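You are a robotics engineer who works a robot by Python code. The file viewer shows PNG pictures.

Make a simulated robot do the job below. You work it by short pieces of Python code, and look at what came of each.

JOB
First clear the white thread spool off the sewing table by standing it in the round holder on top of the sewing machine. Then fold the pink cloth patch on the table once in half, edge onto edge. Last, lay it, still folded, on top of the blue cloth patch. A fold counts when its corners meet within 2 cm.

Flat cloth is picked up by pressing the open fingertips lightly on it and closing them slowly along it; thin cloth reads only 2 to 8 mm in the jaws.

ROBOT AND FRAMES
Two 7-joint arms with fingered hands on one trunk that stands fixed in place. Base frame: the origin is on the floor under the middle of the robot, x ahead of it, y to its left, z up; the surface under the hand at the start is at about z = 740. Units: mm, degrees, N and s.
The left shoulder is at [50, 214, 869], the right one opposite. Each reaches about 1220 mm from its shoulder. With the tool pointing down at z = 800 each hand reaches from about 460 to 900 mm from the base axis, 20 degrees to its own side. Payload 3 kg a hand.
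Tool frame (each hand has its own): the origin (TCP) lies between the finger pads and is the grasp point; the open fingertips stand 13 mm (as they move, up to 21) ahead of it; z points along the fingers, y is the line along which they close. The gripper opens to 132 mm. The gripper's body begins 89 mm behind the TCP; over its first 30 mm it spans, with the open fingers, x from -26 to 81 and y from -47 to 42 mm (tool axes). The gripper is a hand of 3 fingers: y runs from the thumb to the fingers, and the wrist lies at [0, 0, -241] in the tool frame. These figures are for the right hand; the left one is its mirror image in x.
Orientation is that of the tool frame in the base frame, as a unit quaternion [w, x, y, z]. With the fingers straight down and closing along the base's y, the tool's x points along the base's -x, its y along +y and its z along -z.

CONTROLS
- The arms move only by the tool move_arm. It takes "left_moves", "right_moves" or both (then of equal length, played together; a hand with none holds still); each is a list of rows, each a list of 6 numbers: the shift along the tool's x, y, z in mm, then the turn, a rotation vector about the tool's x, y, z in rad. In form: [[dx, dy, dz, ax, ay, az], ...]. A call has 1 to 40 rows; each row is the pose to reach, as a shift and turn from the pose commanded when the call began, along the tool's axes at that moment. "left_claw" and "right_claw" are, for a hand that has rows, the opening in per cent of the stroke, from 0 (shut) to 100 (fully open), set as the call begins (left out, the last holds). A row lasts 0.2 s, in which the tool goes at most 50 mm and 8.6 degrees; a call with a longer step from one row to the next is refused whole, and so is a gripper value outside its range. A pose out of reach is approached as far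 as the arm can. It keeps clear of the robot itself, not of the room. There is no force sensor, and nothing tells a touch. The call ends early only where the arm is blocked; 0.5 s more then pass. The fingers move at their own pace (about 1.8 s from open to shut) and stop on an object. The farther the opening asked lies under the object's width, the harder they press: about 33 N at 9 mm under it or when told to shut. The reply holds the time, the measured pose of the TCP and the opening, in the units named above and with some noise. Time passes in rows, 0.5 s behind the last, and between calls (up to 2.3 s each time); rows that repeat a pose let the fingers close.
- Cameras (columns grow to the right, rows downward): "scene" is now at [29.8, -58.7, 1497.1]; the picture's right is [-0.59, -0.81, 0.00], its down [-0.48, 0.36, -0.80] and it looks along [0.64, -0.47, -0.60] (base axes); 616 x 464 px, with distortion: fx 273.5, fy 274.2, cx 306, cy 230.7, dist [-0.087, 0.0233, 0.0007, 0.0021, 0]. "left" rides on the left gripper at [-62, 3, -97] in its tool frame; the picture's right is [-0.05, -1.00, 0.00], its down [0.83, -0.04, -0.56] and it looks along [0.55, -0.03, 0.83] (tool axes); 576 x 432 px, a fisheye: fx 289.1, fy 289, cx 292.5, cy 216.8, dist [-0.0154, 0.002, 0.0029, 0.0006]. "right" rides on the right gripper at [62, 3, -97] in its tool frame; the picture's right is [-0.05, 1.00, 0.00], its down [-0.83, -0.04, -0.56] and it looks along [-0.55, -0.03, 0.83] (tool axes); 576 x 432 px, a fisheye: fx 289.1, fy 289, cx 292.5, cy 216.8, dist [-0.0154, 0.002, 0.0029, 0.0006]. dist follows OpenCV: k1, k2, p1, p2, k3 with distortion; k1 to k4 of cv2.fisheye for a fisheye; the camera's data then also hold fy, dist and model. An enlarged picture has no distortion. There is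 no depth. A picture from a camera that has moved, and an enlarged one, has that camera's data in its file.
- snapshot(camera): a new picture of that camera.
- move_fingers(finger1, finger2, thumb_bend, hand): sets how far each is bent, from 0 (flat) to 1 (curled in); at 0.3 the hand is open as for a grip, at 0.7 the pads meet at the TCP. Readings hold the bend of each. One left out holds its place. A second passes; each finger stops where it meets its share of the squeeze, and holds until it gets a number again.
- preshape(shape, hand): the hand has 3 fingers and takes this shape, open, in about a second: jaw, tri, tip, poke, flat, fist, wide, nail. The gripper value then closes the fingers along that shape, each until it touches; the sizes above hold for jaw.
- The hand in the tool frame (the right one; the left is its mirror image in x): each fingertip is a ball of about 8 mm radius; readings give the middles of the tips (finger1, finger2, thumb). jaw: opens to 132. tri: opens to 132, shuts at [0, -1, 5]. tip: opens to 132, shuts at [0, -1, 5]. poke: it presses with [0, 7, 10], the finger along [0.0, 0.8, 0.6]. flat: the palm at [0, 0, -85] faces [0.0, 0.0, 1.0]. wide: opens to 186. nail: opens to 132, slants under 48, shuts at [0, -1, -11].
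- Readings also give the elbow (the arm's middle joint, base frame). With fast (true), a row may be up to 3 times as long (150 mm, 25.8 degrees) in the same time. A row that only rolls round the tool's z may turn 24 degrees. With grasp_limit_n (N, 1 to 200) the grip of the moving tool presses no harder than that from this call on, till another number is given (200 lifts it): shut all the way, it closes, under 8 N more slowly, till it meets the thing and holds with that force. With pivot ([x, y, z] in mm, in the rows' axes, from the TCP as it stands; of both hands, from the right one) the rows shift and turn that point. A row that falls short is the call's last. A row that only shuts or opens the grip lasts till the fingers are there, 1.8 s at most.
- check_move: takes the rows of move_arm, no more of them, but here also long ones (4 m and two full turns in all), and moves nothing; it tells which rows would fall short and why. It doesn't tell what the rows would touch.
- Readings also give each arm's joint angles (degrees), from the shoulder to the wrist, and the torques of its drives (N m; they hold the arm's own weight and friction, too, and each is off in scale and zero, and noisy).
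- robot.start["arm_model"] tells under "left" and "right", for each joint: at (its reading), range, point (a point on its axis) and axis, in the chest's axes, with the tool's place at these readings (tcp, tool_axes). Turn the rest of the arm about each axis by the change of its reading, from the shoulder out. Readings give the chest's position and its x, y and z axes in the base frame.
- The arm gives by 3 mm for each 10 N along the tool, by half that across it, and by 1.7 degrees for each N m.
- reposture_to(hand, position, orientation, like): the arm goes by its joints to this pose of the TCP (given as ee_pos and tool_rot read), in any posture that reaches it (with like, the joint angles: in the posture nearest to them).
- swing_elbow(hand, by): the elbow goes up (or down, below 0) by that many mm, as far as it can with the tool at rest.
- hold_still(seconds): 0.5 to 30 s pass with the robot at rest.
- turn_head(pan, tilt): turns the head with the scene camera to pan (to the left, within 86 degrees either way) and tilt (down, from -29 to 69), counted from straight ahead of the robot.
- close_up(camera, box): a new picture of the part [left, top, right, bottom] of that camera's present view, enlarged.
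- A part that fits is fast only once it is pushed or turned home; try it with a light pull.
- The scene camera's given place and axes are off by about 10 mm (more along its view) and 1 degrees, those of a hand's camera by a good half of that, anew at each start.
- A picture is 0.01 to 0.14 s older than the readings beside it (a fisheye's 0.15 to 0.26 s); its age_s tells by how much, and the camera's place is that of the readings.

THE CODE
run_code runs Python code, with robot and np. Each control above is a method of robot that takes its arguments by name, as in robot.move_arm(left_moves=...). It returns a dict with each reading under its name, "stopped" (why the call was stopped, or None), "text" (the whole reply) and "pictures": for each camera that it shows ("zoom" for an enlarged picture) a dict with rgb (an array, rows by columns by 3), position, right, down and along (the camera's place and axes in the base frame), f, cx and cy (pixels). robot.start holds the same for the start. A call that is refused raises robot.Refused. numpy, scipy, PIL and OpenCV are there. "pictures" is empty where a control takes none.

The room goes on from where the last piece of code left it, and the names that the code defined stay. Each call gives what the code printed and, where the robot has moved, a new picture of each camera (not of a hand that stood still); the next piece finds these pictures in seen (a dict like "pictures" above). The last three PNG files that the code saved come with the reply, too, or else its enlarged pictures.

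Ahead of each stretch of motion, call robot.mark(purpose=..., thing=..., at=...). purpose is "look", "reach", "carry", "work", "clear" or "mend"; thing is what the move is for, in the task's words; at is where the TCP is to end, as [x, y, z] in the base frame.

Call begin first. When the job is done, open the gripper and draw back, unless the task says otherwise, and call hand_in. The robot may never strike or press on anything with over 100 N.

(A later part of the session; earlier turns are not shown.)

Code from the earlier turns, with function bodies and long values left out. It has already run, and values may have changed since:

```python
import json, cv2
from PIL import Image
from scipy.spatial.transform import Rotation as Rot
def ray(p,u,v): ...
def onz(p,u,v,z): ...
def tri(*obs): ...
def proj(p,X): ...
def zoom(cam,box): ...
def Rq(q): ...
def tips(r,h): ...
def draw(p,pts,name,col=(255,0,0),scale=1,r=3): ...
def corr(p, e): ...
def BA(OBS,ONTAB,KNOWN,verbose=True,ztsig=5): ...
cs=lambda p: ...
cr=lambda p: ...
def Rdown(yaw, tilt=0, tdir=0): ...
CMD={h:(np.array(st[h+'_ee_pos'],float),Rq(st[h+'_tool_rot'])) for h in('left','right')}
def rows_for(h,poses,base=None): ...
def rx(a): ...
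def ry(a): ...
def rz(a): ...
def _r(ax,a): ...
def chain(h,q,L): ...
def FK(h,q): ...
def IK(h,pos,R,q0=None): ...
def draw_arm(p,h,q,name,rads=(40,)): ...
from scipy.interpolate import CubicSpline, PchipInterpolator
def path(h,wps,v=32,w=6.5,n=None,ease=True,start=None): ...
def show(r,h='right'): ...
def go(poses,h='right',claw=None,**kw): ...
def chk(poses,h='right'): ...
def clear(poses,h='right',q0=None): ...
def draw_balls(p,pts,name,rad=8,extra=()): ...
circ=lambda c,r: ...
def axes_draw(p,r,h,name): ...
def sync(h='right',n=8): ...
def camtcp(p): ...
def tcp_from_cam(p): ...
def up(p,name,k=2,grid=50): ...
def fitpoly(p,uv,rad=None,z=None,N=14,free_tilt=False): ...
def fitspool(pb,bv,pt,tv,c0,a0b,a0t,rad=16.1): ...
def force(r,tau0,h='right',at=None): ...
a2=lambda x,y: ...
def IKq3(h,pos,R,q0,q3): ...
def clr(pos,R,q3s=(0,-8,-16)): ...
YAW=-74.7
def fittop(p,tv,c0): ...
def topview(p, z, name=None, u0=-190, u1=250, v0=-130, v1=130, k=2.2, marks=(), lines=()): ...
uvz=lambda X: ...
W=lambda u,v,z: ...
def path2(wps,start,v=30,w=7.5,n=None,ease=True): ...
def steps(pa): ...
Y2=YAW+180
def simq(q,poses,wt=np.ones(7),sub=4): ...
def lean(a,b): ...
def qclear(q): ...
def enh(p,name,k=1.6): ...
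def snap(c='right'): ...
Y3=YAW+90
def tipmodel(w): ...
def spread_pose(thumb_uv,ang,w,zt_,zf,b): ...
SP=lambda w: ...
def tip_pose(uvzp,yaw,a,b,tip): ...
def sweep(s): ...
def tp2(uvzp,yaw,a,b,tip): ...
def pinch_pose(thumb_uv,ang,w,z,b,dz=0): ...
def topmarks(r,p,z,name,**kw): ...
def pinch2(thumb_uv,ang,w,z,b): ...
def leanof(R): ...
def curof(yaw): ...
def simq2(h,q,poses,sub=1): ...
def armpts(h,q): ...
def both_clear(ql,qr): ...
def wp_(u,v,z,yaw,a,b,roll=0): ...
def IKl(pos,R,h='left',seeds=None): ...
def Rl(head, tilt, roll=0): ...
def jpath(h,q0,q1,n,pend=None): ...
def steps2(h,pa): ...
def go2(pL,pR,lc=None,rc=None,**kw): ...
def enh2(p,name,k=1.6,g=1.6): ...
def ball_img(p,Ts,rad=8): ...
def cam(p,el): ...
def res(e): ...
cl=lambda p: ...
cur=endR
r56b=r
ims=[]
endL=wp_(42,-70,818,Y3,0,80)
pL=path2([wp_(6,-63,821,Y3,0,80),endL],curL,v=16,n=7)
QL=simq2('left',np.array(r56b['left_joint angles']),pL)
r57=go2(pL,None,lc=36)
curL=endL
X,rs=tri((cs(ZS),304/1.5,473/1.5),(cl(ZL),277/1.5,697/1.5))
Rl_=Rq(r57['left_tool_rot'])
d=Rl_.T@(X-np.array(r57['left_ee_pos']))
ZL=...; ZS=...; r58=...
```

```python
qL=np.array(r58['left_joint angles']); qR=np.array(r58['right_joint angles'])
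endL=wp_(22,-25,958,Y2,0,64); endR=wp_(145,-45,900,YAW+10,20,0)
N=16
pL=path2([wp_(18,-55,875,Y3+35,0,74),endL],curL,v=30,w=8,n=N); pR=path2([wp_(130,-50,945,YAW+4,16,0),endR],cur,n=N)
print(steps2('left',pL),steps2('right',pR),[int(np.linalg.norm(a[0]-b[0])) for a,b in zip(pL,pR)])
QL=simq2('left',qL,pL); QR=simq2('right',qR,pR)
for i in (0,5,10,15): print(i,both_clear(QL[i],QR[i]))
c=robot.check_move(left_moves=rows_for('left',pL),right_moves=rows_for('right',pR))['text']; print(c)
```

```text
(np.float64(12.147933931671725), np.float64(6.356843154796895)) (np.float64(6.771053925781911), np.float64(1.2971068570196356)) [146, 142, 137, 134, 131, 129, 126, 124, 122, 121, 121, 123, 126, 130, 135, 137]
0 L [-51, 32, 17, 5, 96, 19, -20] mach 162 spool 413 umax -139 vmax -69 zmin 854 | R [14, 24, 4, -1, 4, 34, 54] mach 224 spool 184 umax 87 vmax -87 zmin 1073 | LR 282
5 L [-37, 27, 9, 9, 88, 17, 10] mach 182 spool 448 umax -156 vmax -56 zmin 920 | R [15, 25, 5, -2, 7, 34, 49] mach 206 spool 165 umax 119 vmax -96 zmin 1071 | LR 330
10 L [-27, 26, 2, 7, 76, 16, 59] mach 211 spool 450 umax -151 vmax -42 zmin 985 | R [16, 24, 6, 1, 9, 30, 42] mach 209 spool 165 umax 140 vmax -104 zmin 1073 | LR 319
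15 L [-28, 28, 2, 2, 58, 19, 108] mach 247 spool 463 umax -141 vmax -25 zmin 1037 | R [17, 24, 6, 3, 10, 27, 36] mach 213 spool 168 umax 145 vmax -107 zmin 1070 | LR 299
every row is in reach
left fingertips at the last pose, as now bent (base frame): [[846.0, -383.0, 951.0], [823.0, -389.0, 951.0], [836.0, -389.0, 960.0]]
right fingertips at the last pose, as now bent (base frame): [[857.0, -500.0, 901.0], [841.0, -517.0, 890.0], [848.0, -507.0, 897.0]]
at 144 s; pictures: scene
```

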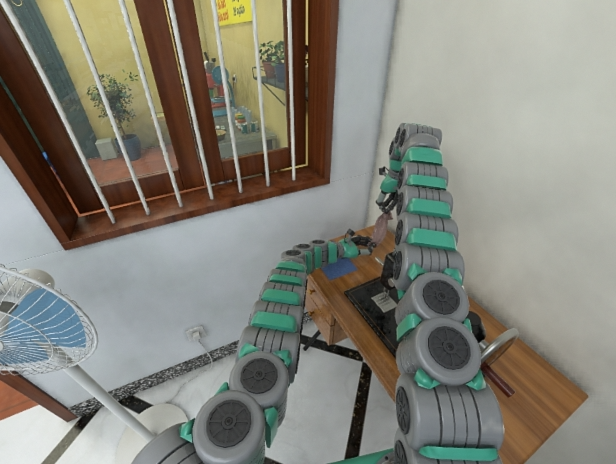

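```python
robot.mark(purpose='mend',thing='pink cloth patch',at=[float(x) for x in endL[0]])
r59=go2(pL,pR); curL=endL; cur=endR
ZS=zoom('scene',[345,180,425,260]); enh2(ZS,'b.png',2)
```

```text
left t 147.4 uvz [ 24.1 -27.3 952.5] cmd [ 22. -25. 958.] w 0.3 bend [0.71, 0.72, 0.72] tips [[-12.4, 5.3, 5.1], [12.4, 2.7, 4.4], [0.1, -2.7, 2.2]] 
  q [-27.8, 27.9, 2.5, 1.7, 57.6, 18.8, 108.8] tau [6.05, -47.79, 7.05, -13.99, 1.11, -4.15, 0.09]
right t 147.4 uvz [140.8 -43.  901.4] cmd [145. -45. 900.] w 0.0 bend [0.76, 0.71, 0.7] tips [[12.3, -6.0, 2.1], [-11.9, 2.4, 5.7], [0.0, -2.6, 3.0]] 
  q [16.0, 23.8, 6.2, 3.0, 10.3, 27.3, 36.4] tau [5.73, -13.17, 6.6, -1.16, -2.11, -2.4, -0.09]
at 148 s; pictures: scene, right, left, b.png
```

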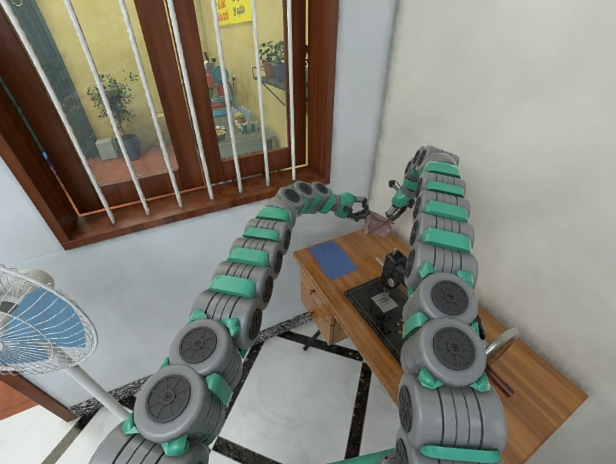

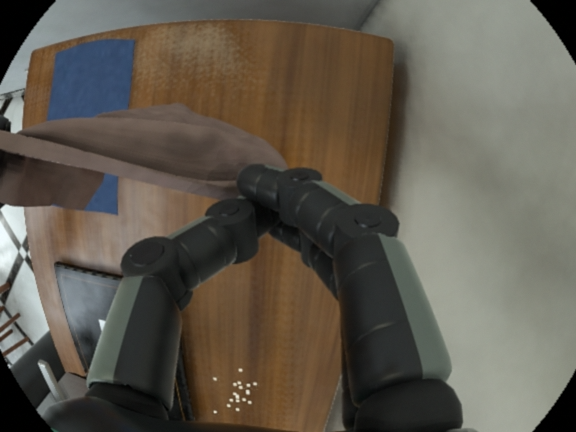

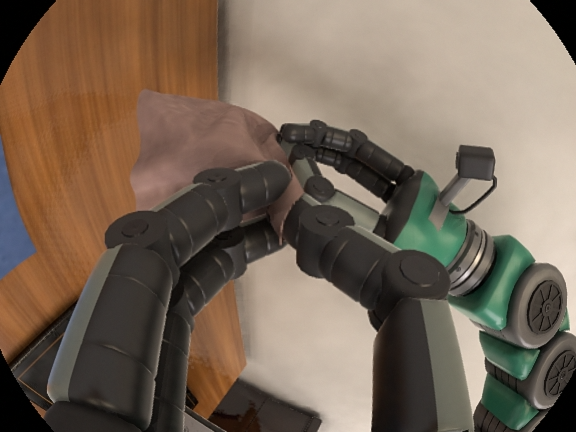

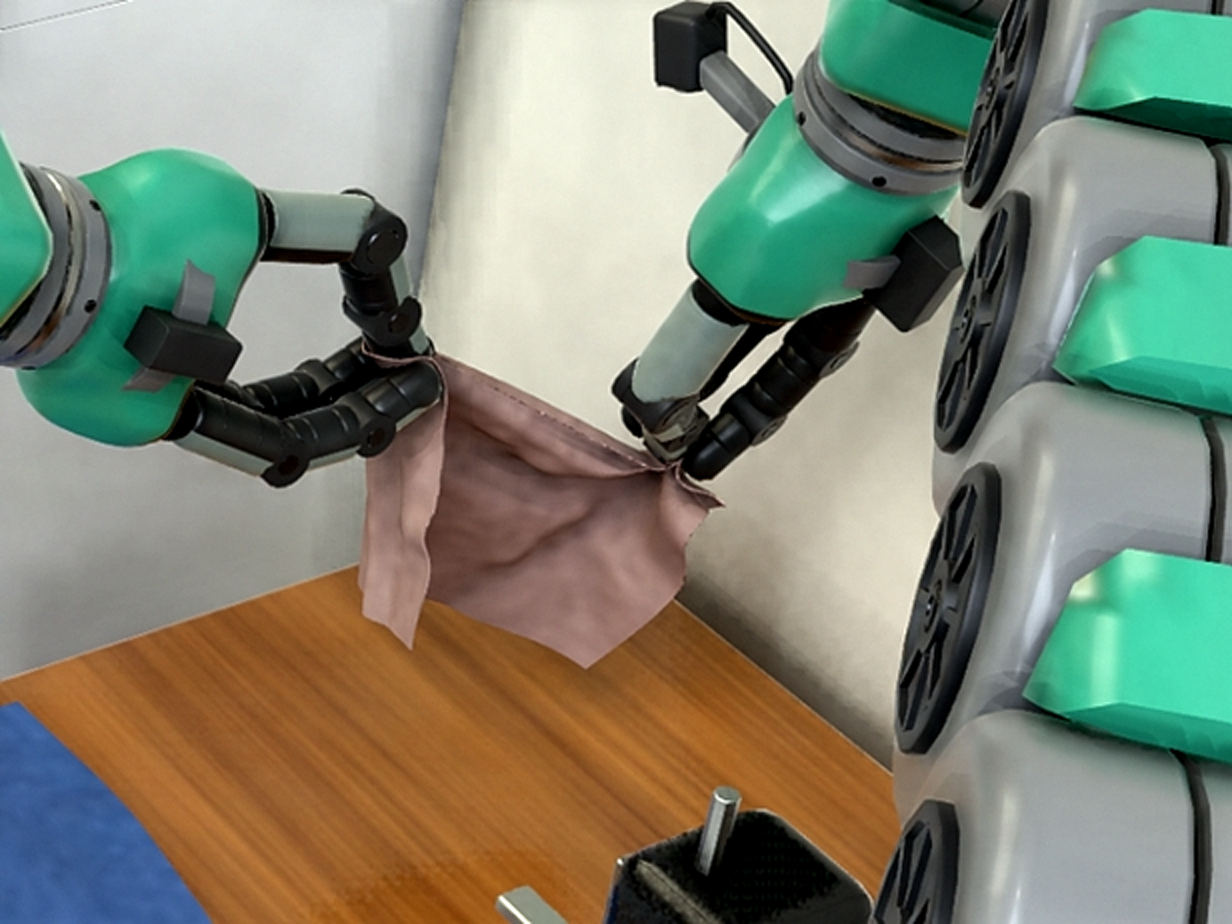

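```python
qL=np.array(r59['left_joint angles']); qR=np.array(r59['right_joint angles'])
midL=wp_(38,-45,862,Y3,0,80); midR=wp_(108,-50,950,YAW+12,14,0)
N=13
pL=path2([wp_(27,-30,935,Y2-25,0,68),midL],curL,v=30,w=8,n=N); pR=path2([wp_(132,-46,912,YAW+10,19,0),midR],cur,n=N)
print(steps2('left',pL),steps2('right',pR),[int(np.linalg.norm(a[0]-b[0])) for a,b in zip(pL,pR)])
QL=simq2('left',qL,pL); QR=simq2('right',qR,pR)
for i in (0,4,8,12): print(i,both_clear(QL[i],QR[i]))
endL=wp_(-35,-45,862,Y3,0,80); endR=wp_(108,-50,955,Y3,18,0)
pL2=[pL[-1]]*2+path2([endL],midL,n=12); pR2=[pR[-1]]*3+path2([endR],midR,w=8,n=11)
QL2=simq2('left',QL[-1],pL2); QR2=simq2('right',QR[-1],pR2)
for i in (4,8,13): print(i,both_clear(QL2[i],QR2[i]))
print(max(np.degrees(Rot.from_matrix(b[1]@a[1].T).magnitude()) for a,b in zip(pR2,pR2[1:])))
```

```text
(np.float64(9.767921883795026), np.float64(8.033176061069398)) (np.float64(5.542093918209694), np.float64(0.8127208561033367)) [133, 125, 116, 108, 101, 96, 92, 91, 92, 96, 102, 109, 112]
0 L [-27, 27, 2, 2, 59, 18, 104] mach 244 spool 462 umax -141 vmax -26 zmin 1034 | R [16, 24, 6, 3, 10, 27, 36] mach 215 spool 170 umax 143 vmax -107 zmin 1072 | LR 298
4 L [-23, 27, -1, 5, 73, 16, 59] mach 217 spool 457 umax -141 vmax -32 zmin 990 | R [16, 23, 6, 3, 8, 28, 38] mach 228 spool 183 umax 129 vmax -104 zmin 1076 | LR 296
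8 L [-11, 29, -9, 5, 86, 14, 17] mach 192 spool 456 umax -141 vmax -39 zmin 939 | R [16, 23, 5, 2, 7, 29, 40] mach 232 spool 187 umax 116 vmax -99 zmin 1076 | LR 314
12 L [-1, 34, -16, 0, 80, 13, -5] mach 180 spool 461 umax -141 vmax -45 zmin 893 | R [16, 24, 4, 0, 6, 32, 40] mach 223 spool 180 umax 108 vmax -94 zmin 1074 | LR 344
4 L [4, 34, -19, 1, 81, 13, -6] mach 188 spool 464 umax -156 vmax -45 zmin 893 | R [18, 23, 3, 1, 7, 31, 31] mach 228 spool 183 umax 108 vmax -95 zmin 1075 | LR 355
8 L [12, 34, -23, 1, 81, 13, -8] mach 204 spool 472 umax -184 vmax -45 zmin 893 | R [23, 22, 0, 3, 10, 30, -2] mach 236 spool 190 umax 108 vmax -101 zmin 1078 | LR 378
13 L [20, 34, -27, 2, 82, 13, -10] mach 224 spool 481 umax -214 vmax -45 zmin 893 | R [29, 22, -4, 4, 14, 28, -36] mach 242 spool 194 umax 108 vmax -106 zmin 1079 | LR 402
8.326475679957477
at 148 s; pictures: none, as the robot has not moved
```

```python
sc=cs(seen['scene']); o,d=ray(sc,35,318)
for zz in (800,900,1000,1100): print(zz,(o+d*(zz-o[2])/d[2]).round())
o,d=ray(sc,97,335)
for zz in (700,800,900,1000,1100): print('rim',zz,(o+d*(zz-o[2])/d[2]).round())
N=13
pL=path2([wp_(20,-30,935,Y2-25,0,68),wp_(20,-40,885,Y3+25,0,76),midL],curL,v=30,w=8,n=N); pR=path2([wp_(137,-46,912,YAW+10,19,0),wp_(130,-48,935,YAW+10,17,0),midR],cur,n=N)
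print(steps2('left',pL),steps2('right',pR),[int(np.linalg.norm(a[0]-b[0])) for a,b in zip(pL,pR)])
QL=simq2('left',qL,pL); QL2=simq2('left',QL[-1],pL2)
for q in (QL[-1],QL2[-1]): print(np.round(q),np.round(np.array(FK('left',q)[2])[3:12]).tolist())
```

```text
800 [647. 754. 800.]
900 [559. 644. 900.]
1000 [ 471.  534. 1000.]
1100 [ 383.  424. 1100.]
rim 700 [627. 598. 700.]
rim 800 [553. 521. 800.]
rim 900 [478. 444. 900.]
rim 1000 [ 404.  367. 1000.]
rim 1100 [ 329.  290. 1100.]
(np.float64(10.868006908587457), np.float64(8.034273782379513)) (np.float64(5.7935291807819045), np.float64(0.8241782240520721)) [134, 129, 122, 118, 115, 115, 116, 117, 118, 118, 115, 113, 112]
[-20.  30.  -3.   6.  99.  16. -25.] [[147.0, 179.0, 1058.0], [218.0, 154.0, 1059.0], [288.0, 124.0, 1060.0], [355.0, 90.0, 1060.0], [423.0, 57.0, 1053.0], [489.0, 24.0, 1037.0], [553.0, -9.0, 1013.0], [615.0, -39.0, 981.0], [668.0, -66.0, 953.0]]
[-17.  26.  -2.  13. 107.  19. -41.] [[138.0, 186.0, 1068.0], [209.0, 164.0, 1084.0], [279.0, 139.0, 1100.0], [348.0, 112.0, 1115.0], [419.0, 85.0, 1114.0], [488.0, 59.0, 1096.0], [551.0, 35.0, 1062.0], [606.0, 15.0, 1014.0], [653.0, -3.0, 972.0]]
at 148 s; pictures: none, as the robot has not moved
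```

```python
robot.mark(purpose='mend',thing='pink cloth patch',at=[float(x) for x in endL[0]])
r60=go2(pL,pR)
if not r60['stopped']:
    r61=go2(pL2,pR2,lc=42); curL=endL; cur=endR
    print(both_clear(np.array(r61['left_joint angles']),np.array(r61['right_joint angles'])))
```

```text
left t 150.7 uvz [ 36.6 -45.4 860. ] cmd [ 38. -45. 862.] w 0.3 bend [0.72, 0.72, 0.72] tips [[-12.3, 3.3, 3.9], [12.4, 2.7, 4.4], [0.1, -2.7, 2.2]] 
  q [-25.5, 29.4, 0.7, 7.1, 99.2, 16.8, -26.2] tau [0.47, -30.51, 0.28, -4.45, 1.1, 0.6, -0.05]
right t 150.7 uvz [107.1 -48.8 951.5] cmd [108. -50. 950.] w 0.0 bend [0.75, 0.71, 0.7] tips [[11.1, -3.6, 4.3], [-11.9, 2.4, 5.7], [-0.2, -1.4, 2.2]] 
  q [15.5, 23.9, 4.1, 0.1, 6.1, 32.3, 40.4] tau [-0.64, -23.79, -0.19, -3.57, 0.37, -0.34, 0.04]
left t 154.9 uvz [-35.5 -43.3 860.6] cmd [-35. -45. 862.] w 55.6 bend [0.53, 0.53, 0.53] tips [[-12.1, 34.7, 5.0], [12.2, 35.6, 6.1], [-0.6, -36.7, 3.6]] 
  q [-25.8, 26.0, 4.6, 12.8, 102.2, 19.3, -40.6] tau [0.95, -30.02, 0.26, -4.02, 1.01, 0.67, -0.09]
right t 154.9 uvz [107.8 -50.2 954.1] cmd [108. -50. 955.] w 0.0 bend [0.75, 0.71, 0.7] tips [[11.1, -3.6, 4.3], [-12.1, 4.1, 6.1], [-0.2, -1.4, 2.2]] 
  q [28.2, 21.6, -3.4, 4.1, 13.6, 28.1, -36.7] tau [-1.06, -21.97, 1.09, -4.22, 0.36, -0.27, 0.02]
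L [-26, 26, 5, 13, 102, 19, -41] mach 223 spool 480 umax -213 vmax -46 zmin 894 | R [28, 22, -3, 4, 14, 28, -37] mach 244 spool 197 umax 108 vmax -107 zmin 1080 | LR 396
at 155 s; pictures: scene, right, left
```

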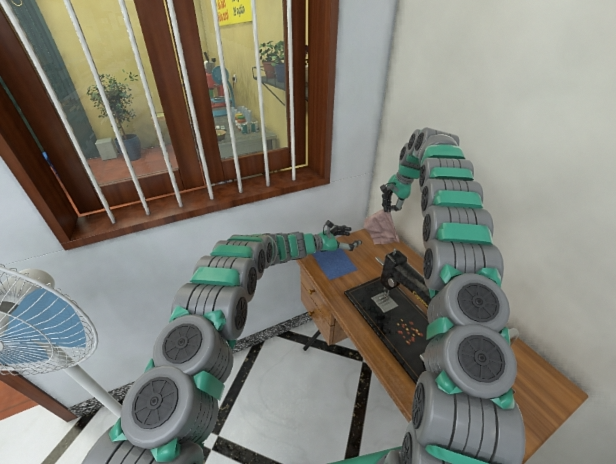

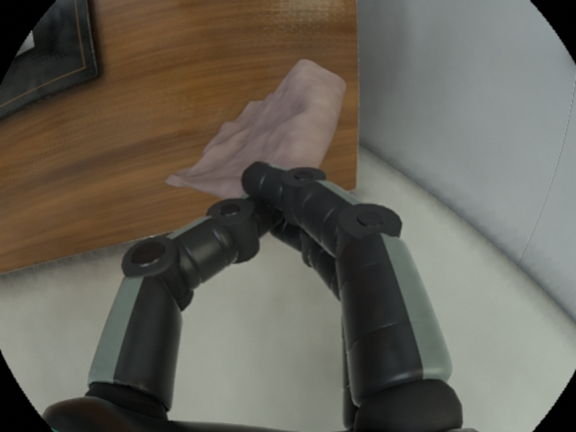

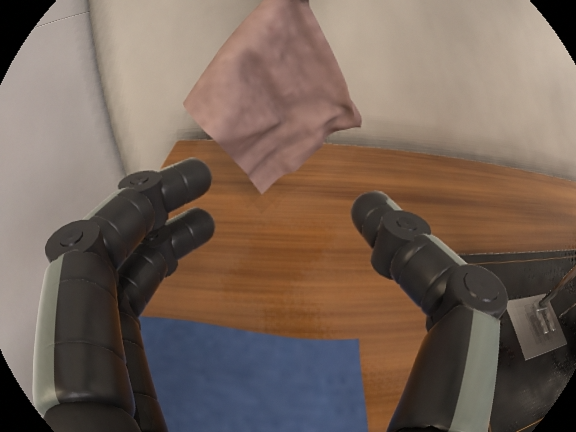

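```python
ZS=zoom('scene',[355,195,415,252]); ZL=zoom('left',[170,0,380,210]); ZR=zoom('right',[160,40,360,240])
enh2(ZS,'a.png',2); enh2(ZL,'b.png',2); enh2(ZR,'c.png',2,2.2)
```

```text
at 156 s; pictures: a.png, b.png, c.png
```

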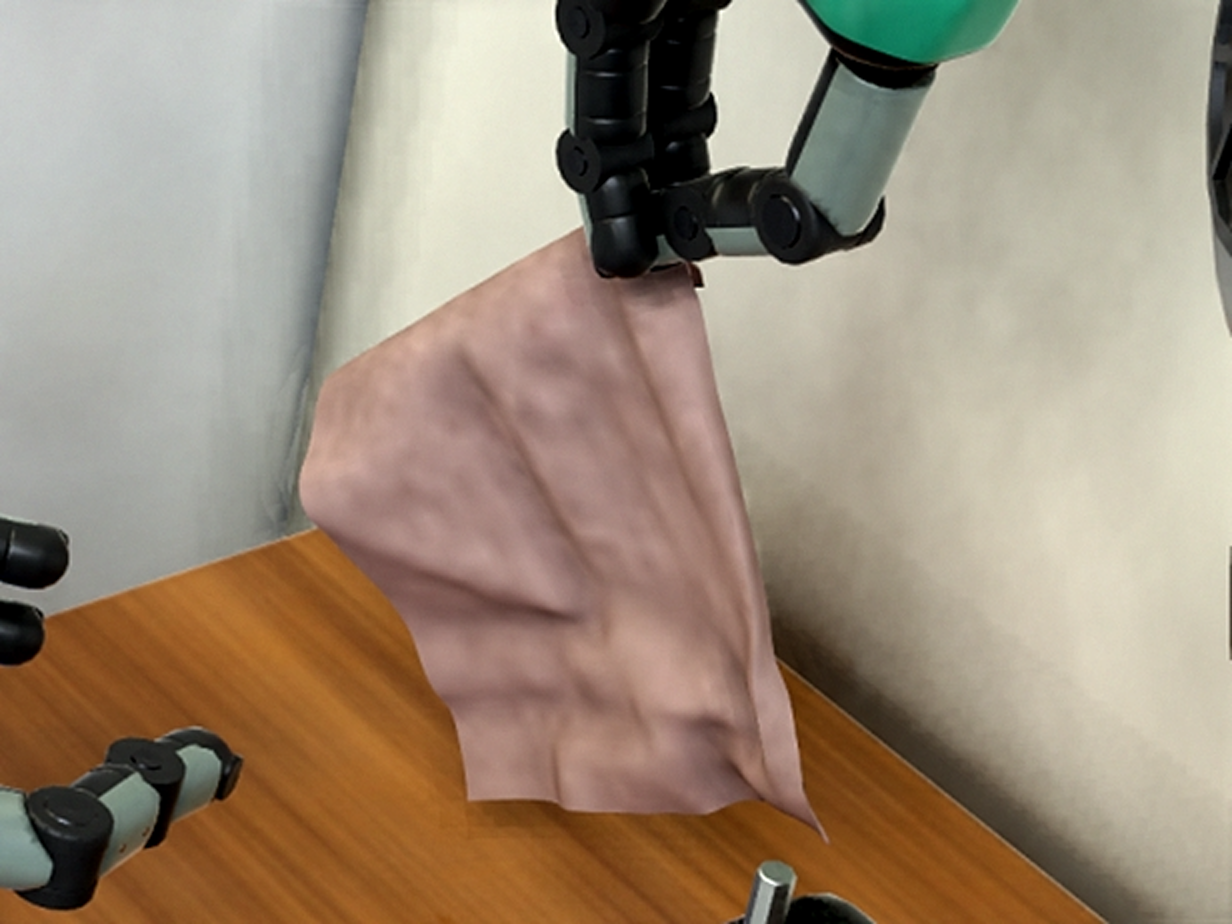

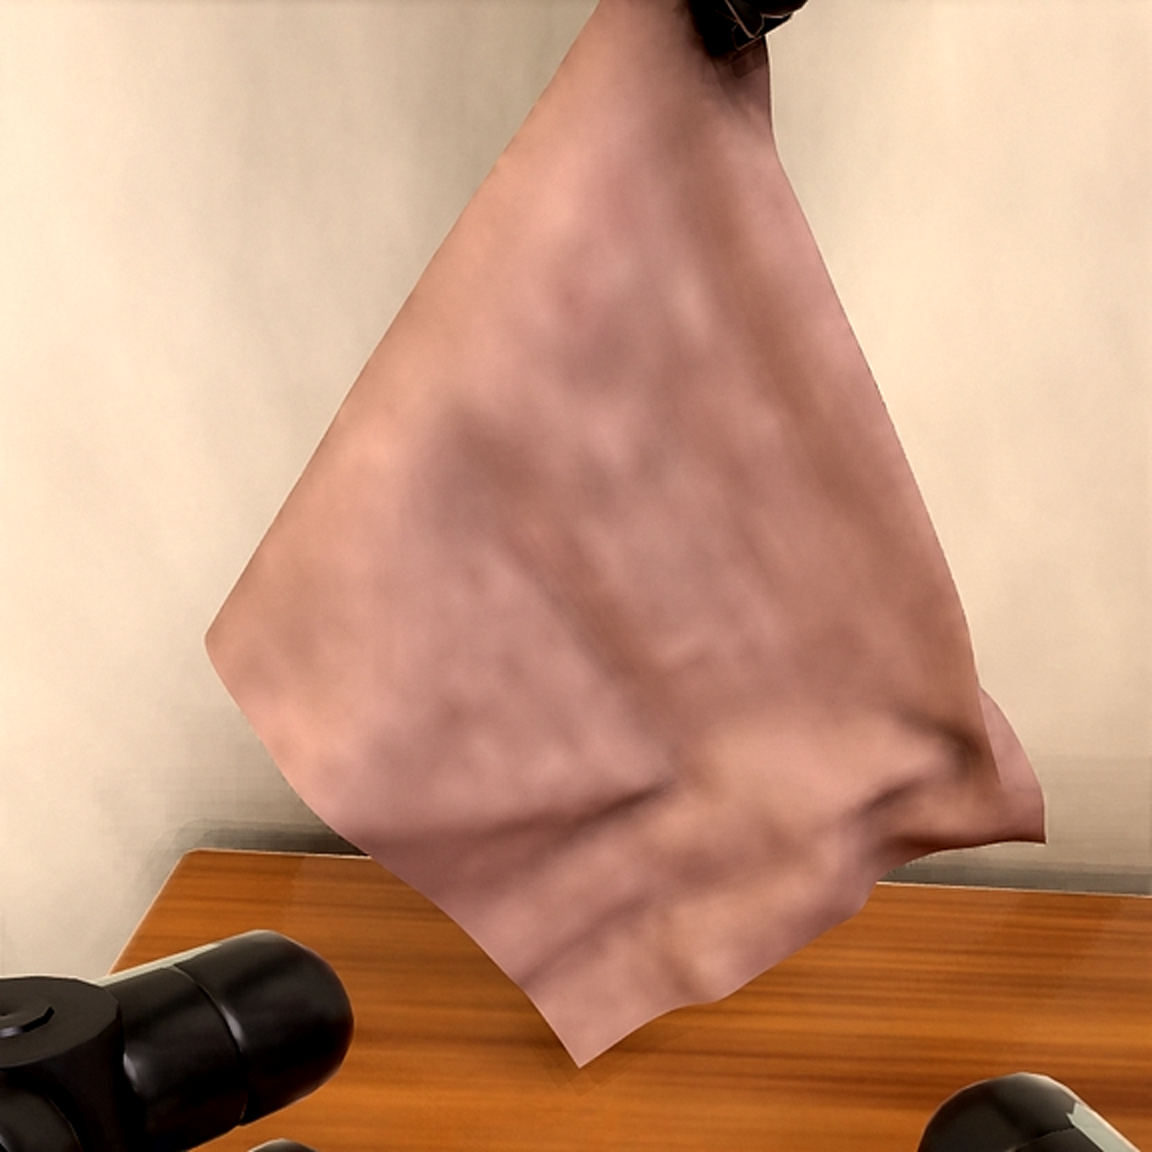

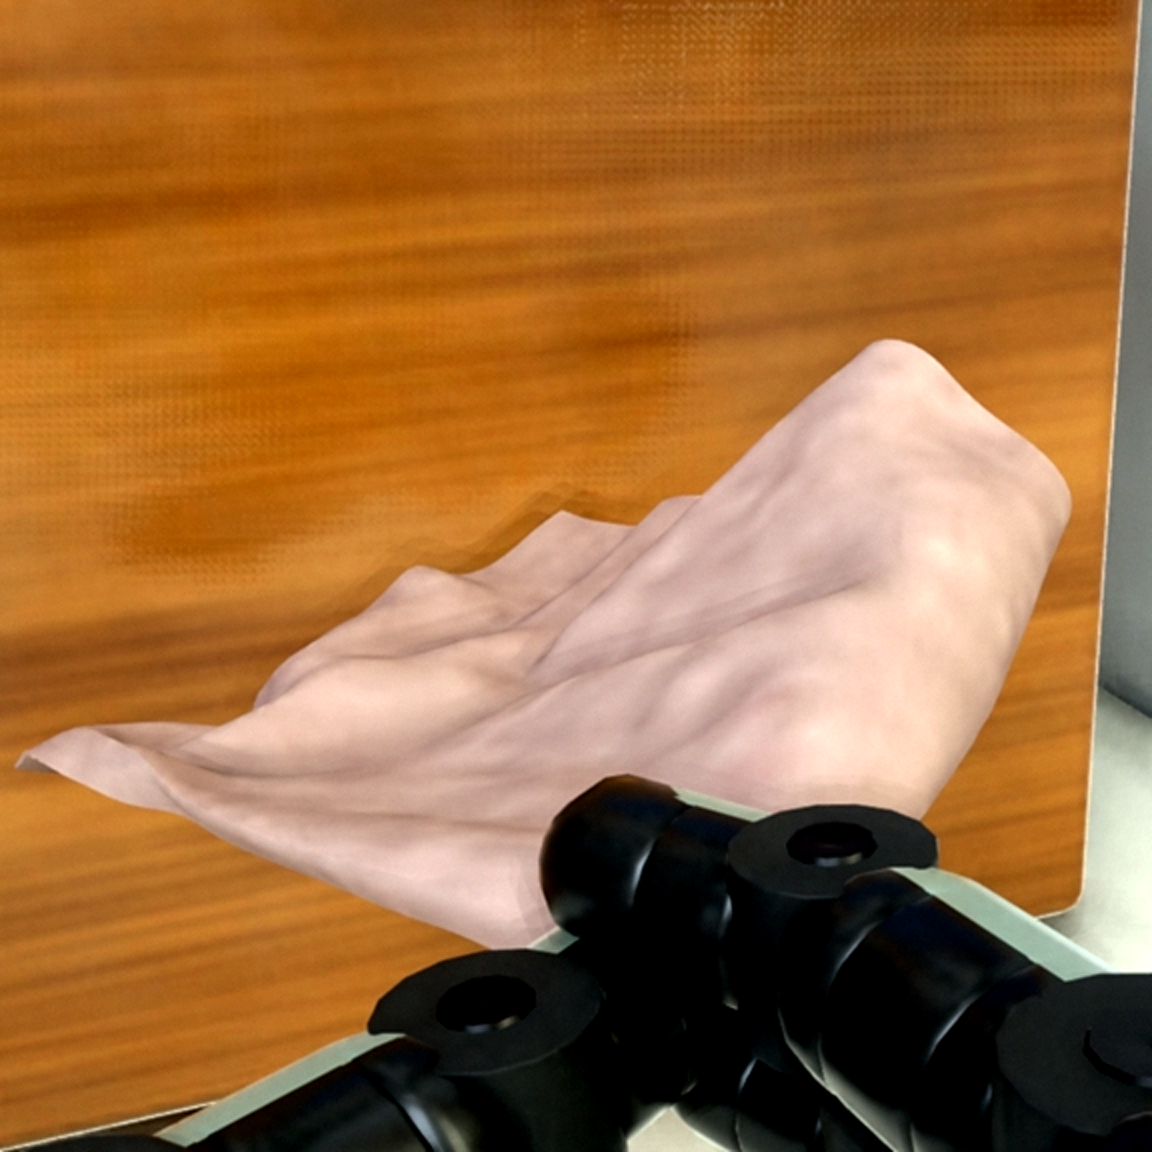

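```python
for k_,ob in {'ridge':[(325,383),(205,640),(1072,500)],'p4':[(470,800),(581,1067),(562,512)],'p1':[(829,843),(1046,843),(16,767)],'knee':[(303,500),(310,805),(890,340)]}.items():
    X,rs=tri(*[(c_,u/2,v/2) for c_,(u,v) in zip((cs(ZS),cl(ZL),cr(ZR)),ob)]); print(k_,uvz(X).round(1),rs)
print([uvz(t).round(1) for t in tips(r61,'right')])
```

```text
ridge [ 91.1  36.  859. ] [3.4, 1.8, 2.0]
p4 [106.7 -27.9 757.9] [1.6, 0.8, 1.3]
p1 [ 123.4 -131.8  816.4] [1.7, 1.9, 2.0]
knee [ 70.2  14.6 840.3] [1.4, 1.1, 1.3]
[array([ 96.7, -52.3, 948.9]), array([119.9, -44.4, 949.6]), array([108. , -50.9, 951.6])]
at 156 s; pictures: none, as the robot has not moved
```

```python
qL=np.array(r61['left_joint angles']); qR=np.array(r61['right_joint angles'])
endR=wp_(118,-50,965,Y2+10,20,0); pR=path2([endR],cur,w=7.5)
QR=simq2('right',qR,pR); print(len(pR),steps2('right',pR)); print(both_clear(qL,QR[len(pR)//2])); print(both_clear(qL,QR[-1]))
robot.mark(purpose='mend',thing='pink cloth patch',at=[float(x) for x in endR[0]])
r62=go2(None,pR); cur=endR
```

```text
16 (np.float64(0.9834586664625529), np.float64(6.955491894808109))
L [-26, 26, 5, 13, 102, 19, -41] mach 223 spool 480 umax -213 vmax -46 zmin 894 | R [40, 22, -10, 2, 19, 29, -90] mach 223 spool 174 umax 114 vmax -109 zmin 1077 | LR 409
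L [-26, 26, 5, 13, 102, 19, -41] mach 223 spool 480 umax -213 vmax -46 zmin 894 | R [50, 26, -16, -5, 16, 33, -126] mach 160 spool 108 umax 118 vmax -112 zmin 1067 | LR 415
right t 159.3 uvz [116.9 -50.7 964.7] cmd [118. -50. 965.] w 0.0 bend [0.75, 0.71, 0.7] tips [[11.1, -3.6, 4.3], [-12.1, 3.6, 6.9], [-0.2, -1.4, 2.2]] 
  q [48.5, 24.6, -15.4, -2.0, 19.0, 31.4, -128.3] tau [-0.71, -20.9, 2.3, -4.35, 0.22, -0.14, 0.03]
at 159 s; pictures: scene, right
```

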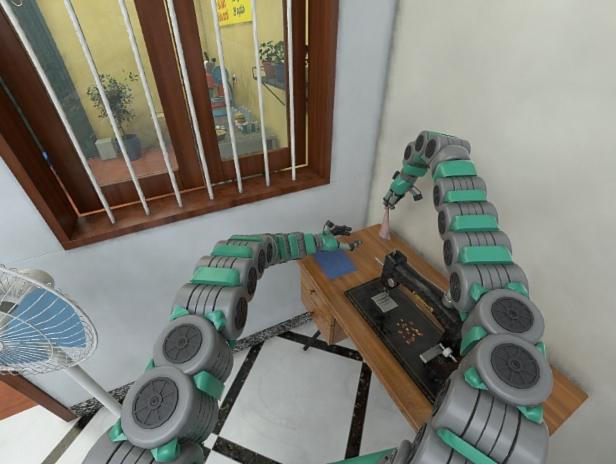

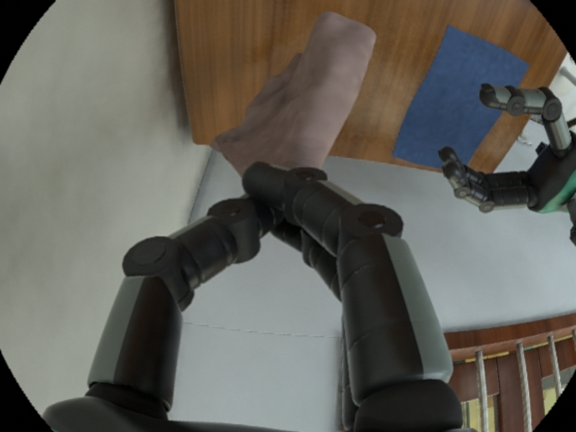

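```python
ZS=zoom('scene',[355,195,415,252]); ZL=zoom('left',[180,0,390,210]); ZR=zoom('right',[160,40,380,260])
enh2(ZS,'a.png',2); enh2(ZL,'b.png',2); enh2(ZR,'c.png',2,2.2)
```

```text
at 161 s; pictures: a.png, b.png, c.png
```

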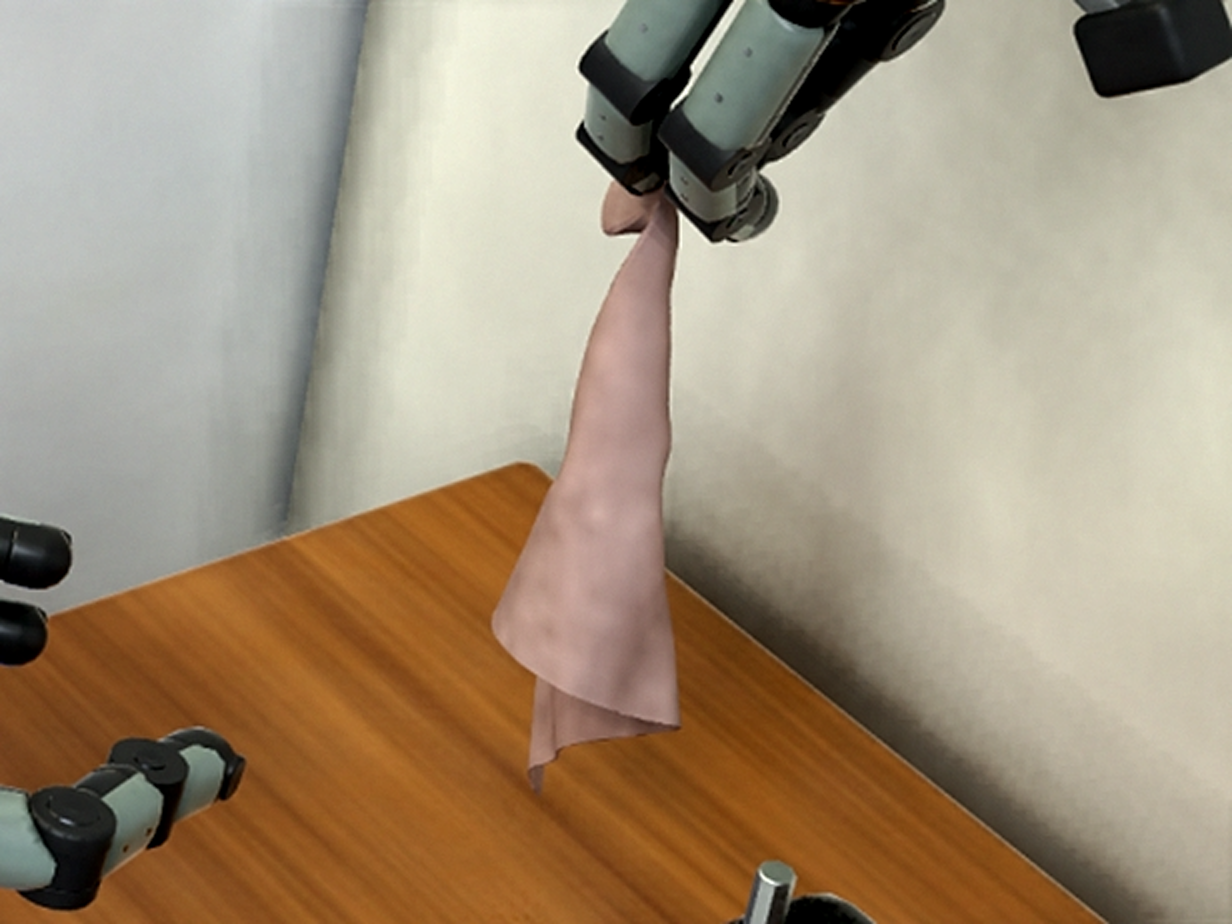

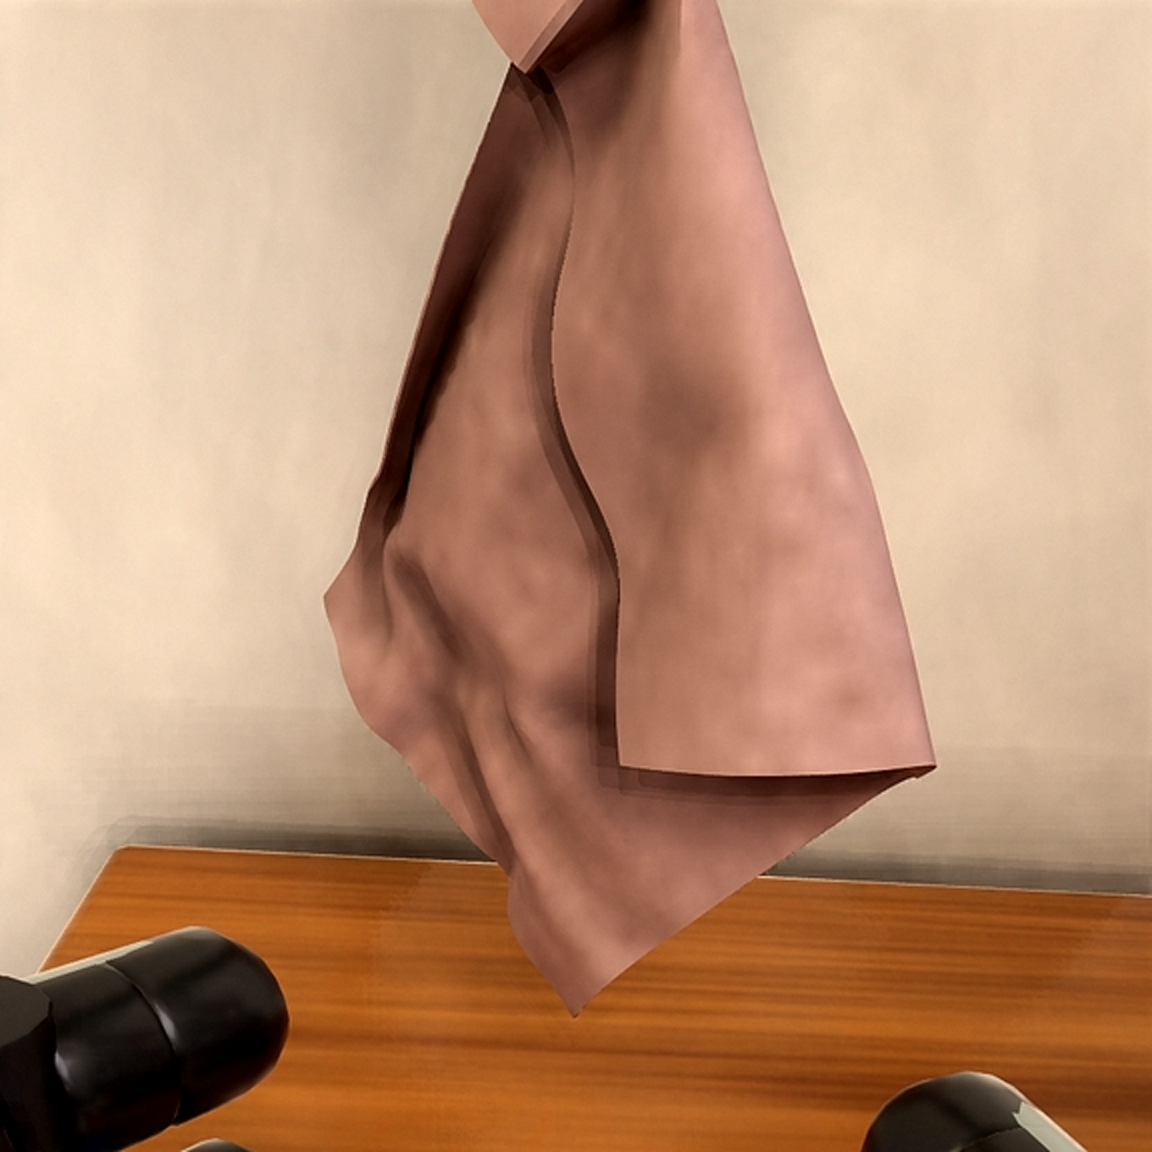

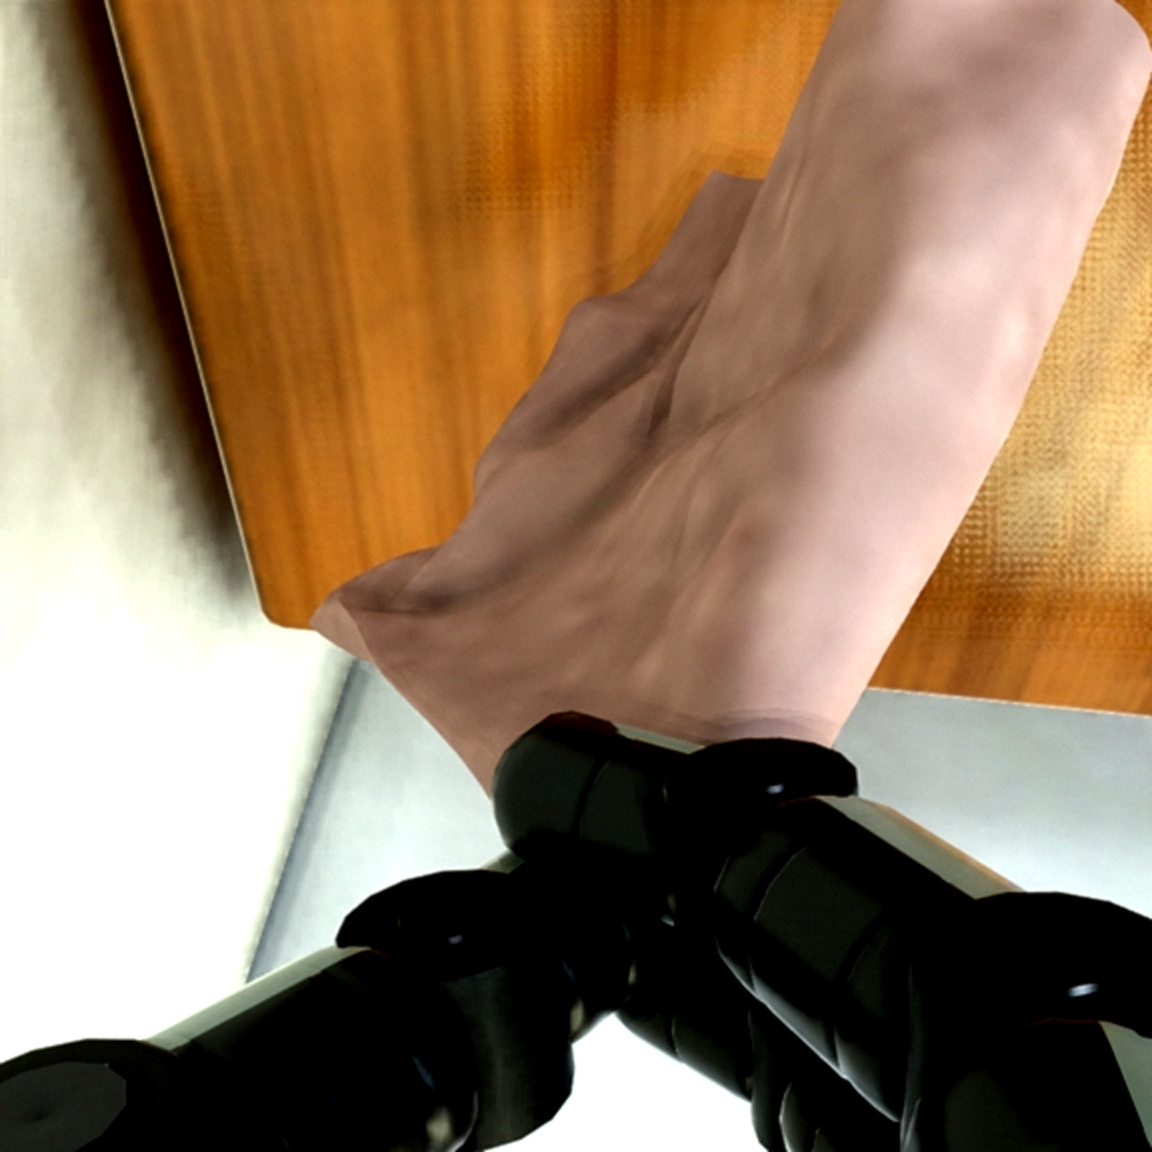

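```python
S_,L_=cs(ZS),cl(ZL)
def epi(curveA,camA,pB,camB):
    A=np.array(curveA,float); t=np.linspace(0,1,len(A)); f=PchipInterpolator(t,A); best=None
    for s in np.linspace(0,1,200):
        X,rs=tri((camA,*(f(s)/2)),(camB,pB[0]/2,pB[1]/2))
        if best is None or rs[0]<best[0]: best=(rs[0],uvz(X).round(1),f(s).round())
    return best
print(uvz(tri((S_,680/2,727/2),(L_,937/2,766/2))[0]).round(1),tri((S_,680/2,727/2),(L_,937/2,766/2))[1])
print('p4',uvz(tri((S_,541/2,794/2),(L_,575/2,1018/2))[0]).round(1))
edge=[(492,625),(500,645),(535,675),(590,703),(680,727)]
for pB in [(620,767),(690,773),(760,776),(850,773)]:
    print(pB,epi(edge,S_,pB,L_))
# epipolar line of p3 in the scene picture
o,d=ray(L_,620/2,767/2); im=np.ascontiguousarray(ZS['rgb']).copy(); im=cv2.resize(im,None,fx=2,fy=2)
for t in range(150,290,10):
    X=o+d*t; c=proj(S_,X)[0]*2; cv2.circle(im,(int(c[0]),int(c[1])),3,(255,0,0),-1); cv2.putText(im,str(int(uvz(X)[0])),(int(c[0])-10,int(c[1])-6),0,0.4,(255,0,0),1)
    print(uvz(X).round(),end=' ')
Image.fromarray(im).save('a.png')
```

```text
[  90.1 -106.8  846.8] [0.3, 0.3]
p4 [115.5 -41.6 768. ]
(620, 767) (3.3, array([ 78.8, -50.1, 845.3]), array([492., 625.]))
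(690, 773) (0.4, array([ 69.5, -60.3, 851.9]), array([492., 625.]))
(760, 776) (0.0, array([ 62.7, -70.8, 855.5]), array([499., 643.]))
(850, 773) (0.0, array([ 60.3, -84.5, 857.8]), array([528., 670.]))
[ 20. -48. 874.] [ 29. -48. 870.] [ 38. -48. 866.] [ 48. -48. 862.] [ 57. -48. 858.] [ 66. -48. 854.] [ 75. -48. 850.] [ 84. -49. 846.] [ 93. -49. 842.] [102. -49. 838.] [112. -49. 834.] [121. -49. 830.] [130. -49. 826.] [139. -49. 822.]
at 161 s; pictures: a.png
```

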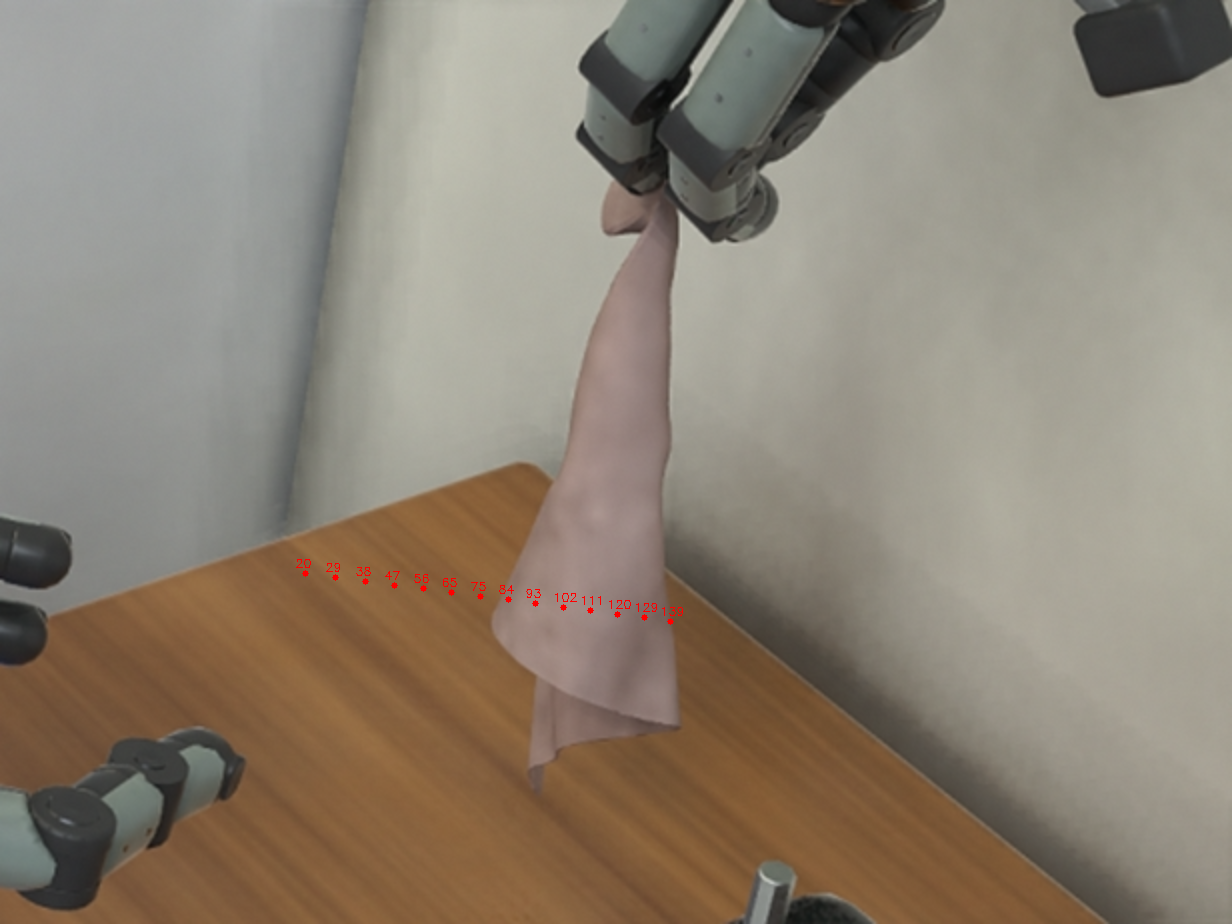

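```python
qL=np.array(r62['left_joint angles']); qR=np.array(r62['right_joint angles'])
ps=seen['scene']; sc=cs(ps)
print('window wall v:',[uvz(onz(sc,*p,0)).round() for p in [(100,394),(200,366),(290,322)]], 'wall seen by L', uvz(onz(cl(seen['left']),168,170,739)).round())
def wl_(u,v,z,head,tilt,roll):  # head: deg from +u toward +v; roll 0 camera on top, +90 fingers below
    return (W(u,v,z),Y3+head+roll,tilt,YAW+head,0)
for Rp_ in [(110,-110,985,Y2+10,20,0),(110,-110,985,Y2+25,20,0),(100,-100,985,Y2+25,25,-8)]:
    pR=path2([wp_(*Rp_)],cur,n=14); QR=simq2('right',qR,pR); print(Rp_,both_clear(qL,QR[-1]).split('|')[1])
for head in (-25,-35,-45):
  for tilt in (80,90):
    c=np.array([np.cos(np.radians(head)),np.sin(np.radians(head))])
    t0=np.array([80,-115])-50*c; t1=np.array([80,-115])+8*c
    pL=path2([wl_(*t0,850,head,tilt,90),wl_(*t1,850,head,tilt,90)],curL,n=20); QL=simq2('left',qL,pL)
    print(head,tilt,both_clear(QL[14],QR[-1]).split('|')[0],'\n     ',both_clear(QL[-1],QR[-1]).split('|')[0])
```

```text
window wall v: [array([-1303.,   271.,     0.]), array([-777.,  213.,    0.]), array([-201.,  271.,    0.])] wall seen by L [166. 103. 739.]
(110, -110, 985, 115.3, 20, 0)  R [62, 19, -22, 4, 35, 28, -134] mach 252 spool 222 umax 110 vmax -172 zmin 1086 
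(110, -110, 985, 130.3, 20, 0)  R [70, 22, -26, -2, 30, 31, -141] mach 228 spool 177 umax 110 vmax -172 zmin 1079 
(100, -100, 985, 130.3, 25, -8)  R [71, 26, -26, -5, 31, 33, -139] mach 185 spool 136 umax 133 vmax -176 zmin 1070 
-25 80 L [-24, 31, 1, 3, 74, 26, 73] mach 172 spool 446 umax -157 vmax -38 zmin 892  
      L [787, 390, -1171, 394, -2458, -805, 620] mach 651 spool 692 umax -706 vmax -448 zmin 741 
-25 90 L [-50, 6, 21, 46, 117, 30, -27] mach 453 spool 440 umax -416 vmax -427 zmin 1103  
      L [1457, -303, 198, -421, -214, -170, -1100] mach 655 spool 661 umax -705 vmax -352 zmin 882 
-35 80 L [-2029, -124, -1809, 1172, -2094, 148, -2734] mach 707 spool 705 umax -729 vmax -548 zmin 883  
      L [-2016, 271, -2146, 971, 2185, 884, -5632] mach 668 spool 680 umax -702 vmax -575 zmin 855 
-35 90 L [498, 1144, -355, 530, -34, -163, -690] mach 809 spool 826 umax -814 vmax -666 zmin 668  
      L [-7654, 746, -5576, 388, 1959, -562, -539] mach 471 spool 480 umax -443 vmax -654 zmin 802 
-45 80 L [-1713, -315, 988, 333, 628, 113, 1319] mach 803 spool 803 umax -843 vmax -415 zmin 951  
      L [-3270, -999, 1508, -235, 3769, -1664, 3649] mach 655 spool 666 umax -693 vmax -498 zmin 841 
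-45 90 L [-3942, 1787, -449, 2121, 485, 2211, -2477] mach 664 spool 664 umax -672 vmax -670 zmin 946  
      L [-8574, 2653, -1495, 1609, -1463, 2668, 1626] mach 596 spool 598 umax -641 vmax -477 zmin 897
at 161 s; pictures: none, as the robot has not moved
```

```python
def Rwp(w): return Rdown(w[1],w[2],w[3])
for Rp_ in [(45,-120,985,Y2+10,20,0),(45,-120,985,Y2+25,20,0)]:
    pR=path2([wp_(*Rp_)],cur,n=14); QR=simq2('right',qR,pR); print(Rp_,both_clear(qL,QR[-1]).split('|')[1])
for (u,v) in ((15,-125),(-10,-125),(15,-150)):
 for head in (-20,-30,-40):
  for tilt in (85,):
    w_=wl_(u,v,850,head,tilt,90); q,e=IKl(w_[0],Rwp(w_),seeds=[[-26,28,4,8,95,22,60]])
    print((u,v),head,tilt,round(e,1),both_clear(q,QR[-1]).split('|')[0])
```

```text
(45, -120, 985, 115.3, 20, 0)  R [64, 13, -27, 9, 51, 25, -140] mach 218 spool 284 umax 45 vmax -182 zmin 1096 
(45, -120, 985, 130.3, 20, 0)  R [82, 16, -34, 1, 48, 28, -141] mach 218 spool 226 umax 45 vmax -182 zmin 1091 
(15, -125) -20 85 0.0 L [-23, 32, 1, 4, 92, 24, 68] mach 174 spool 456 umax -155 vmax -43 zmin 866 
(15, -125) -30 85 23.9 L [-25, 36, 3, -3, 87, 27, 83] mach 180 spool 461 umax -157 vmax -30 zmin 870 
(15, -125) -40 85 59.5 L [-24, 36, 3, -3, 86, 29, 83] mach 179 spool 456 umax -164 vmax -26 zmin 876 
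(-10, -125) -20 85 0.0 L [-20, 30, 0, 7, 93, 25, 61] mach 189 spool 462 umax -180 vmax -43 zmin 866 
(-10, -125) -30 85 12.7 L [-23, 36, 3, -3, 87, 28, 83] mach 199 spool 475 umax -174 vmax -18 zmin 868 
(-10, -125) -40 85 48.5 L [-23, 36, 3, -3, 86, 30, 83] mach 197 spool 470 umax -181 vmax -15 zmin 874 
(15, -150) -20 85 0.0 L [-24, 30, 0, 8, 95, 24, 60] mach 154 spool 433 umax -155 vmax -68 zmin 866 
(15, -150) -30 85 10.2 L [-26, 36, 3, -3, 87, 27, 83] mach 165 spool 448 umax -148 vmax -39 zmin 868 
(15, -150) -40 85 45.8 L [-25, 36, 3, -3, 86, 29, 83] mach 165 spool 443 umax -156 vmax -35 zmin 874
at 161 s; pictures: none, as the robot has not moved
```

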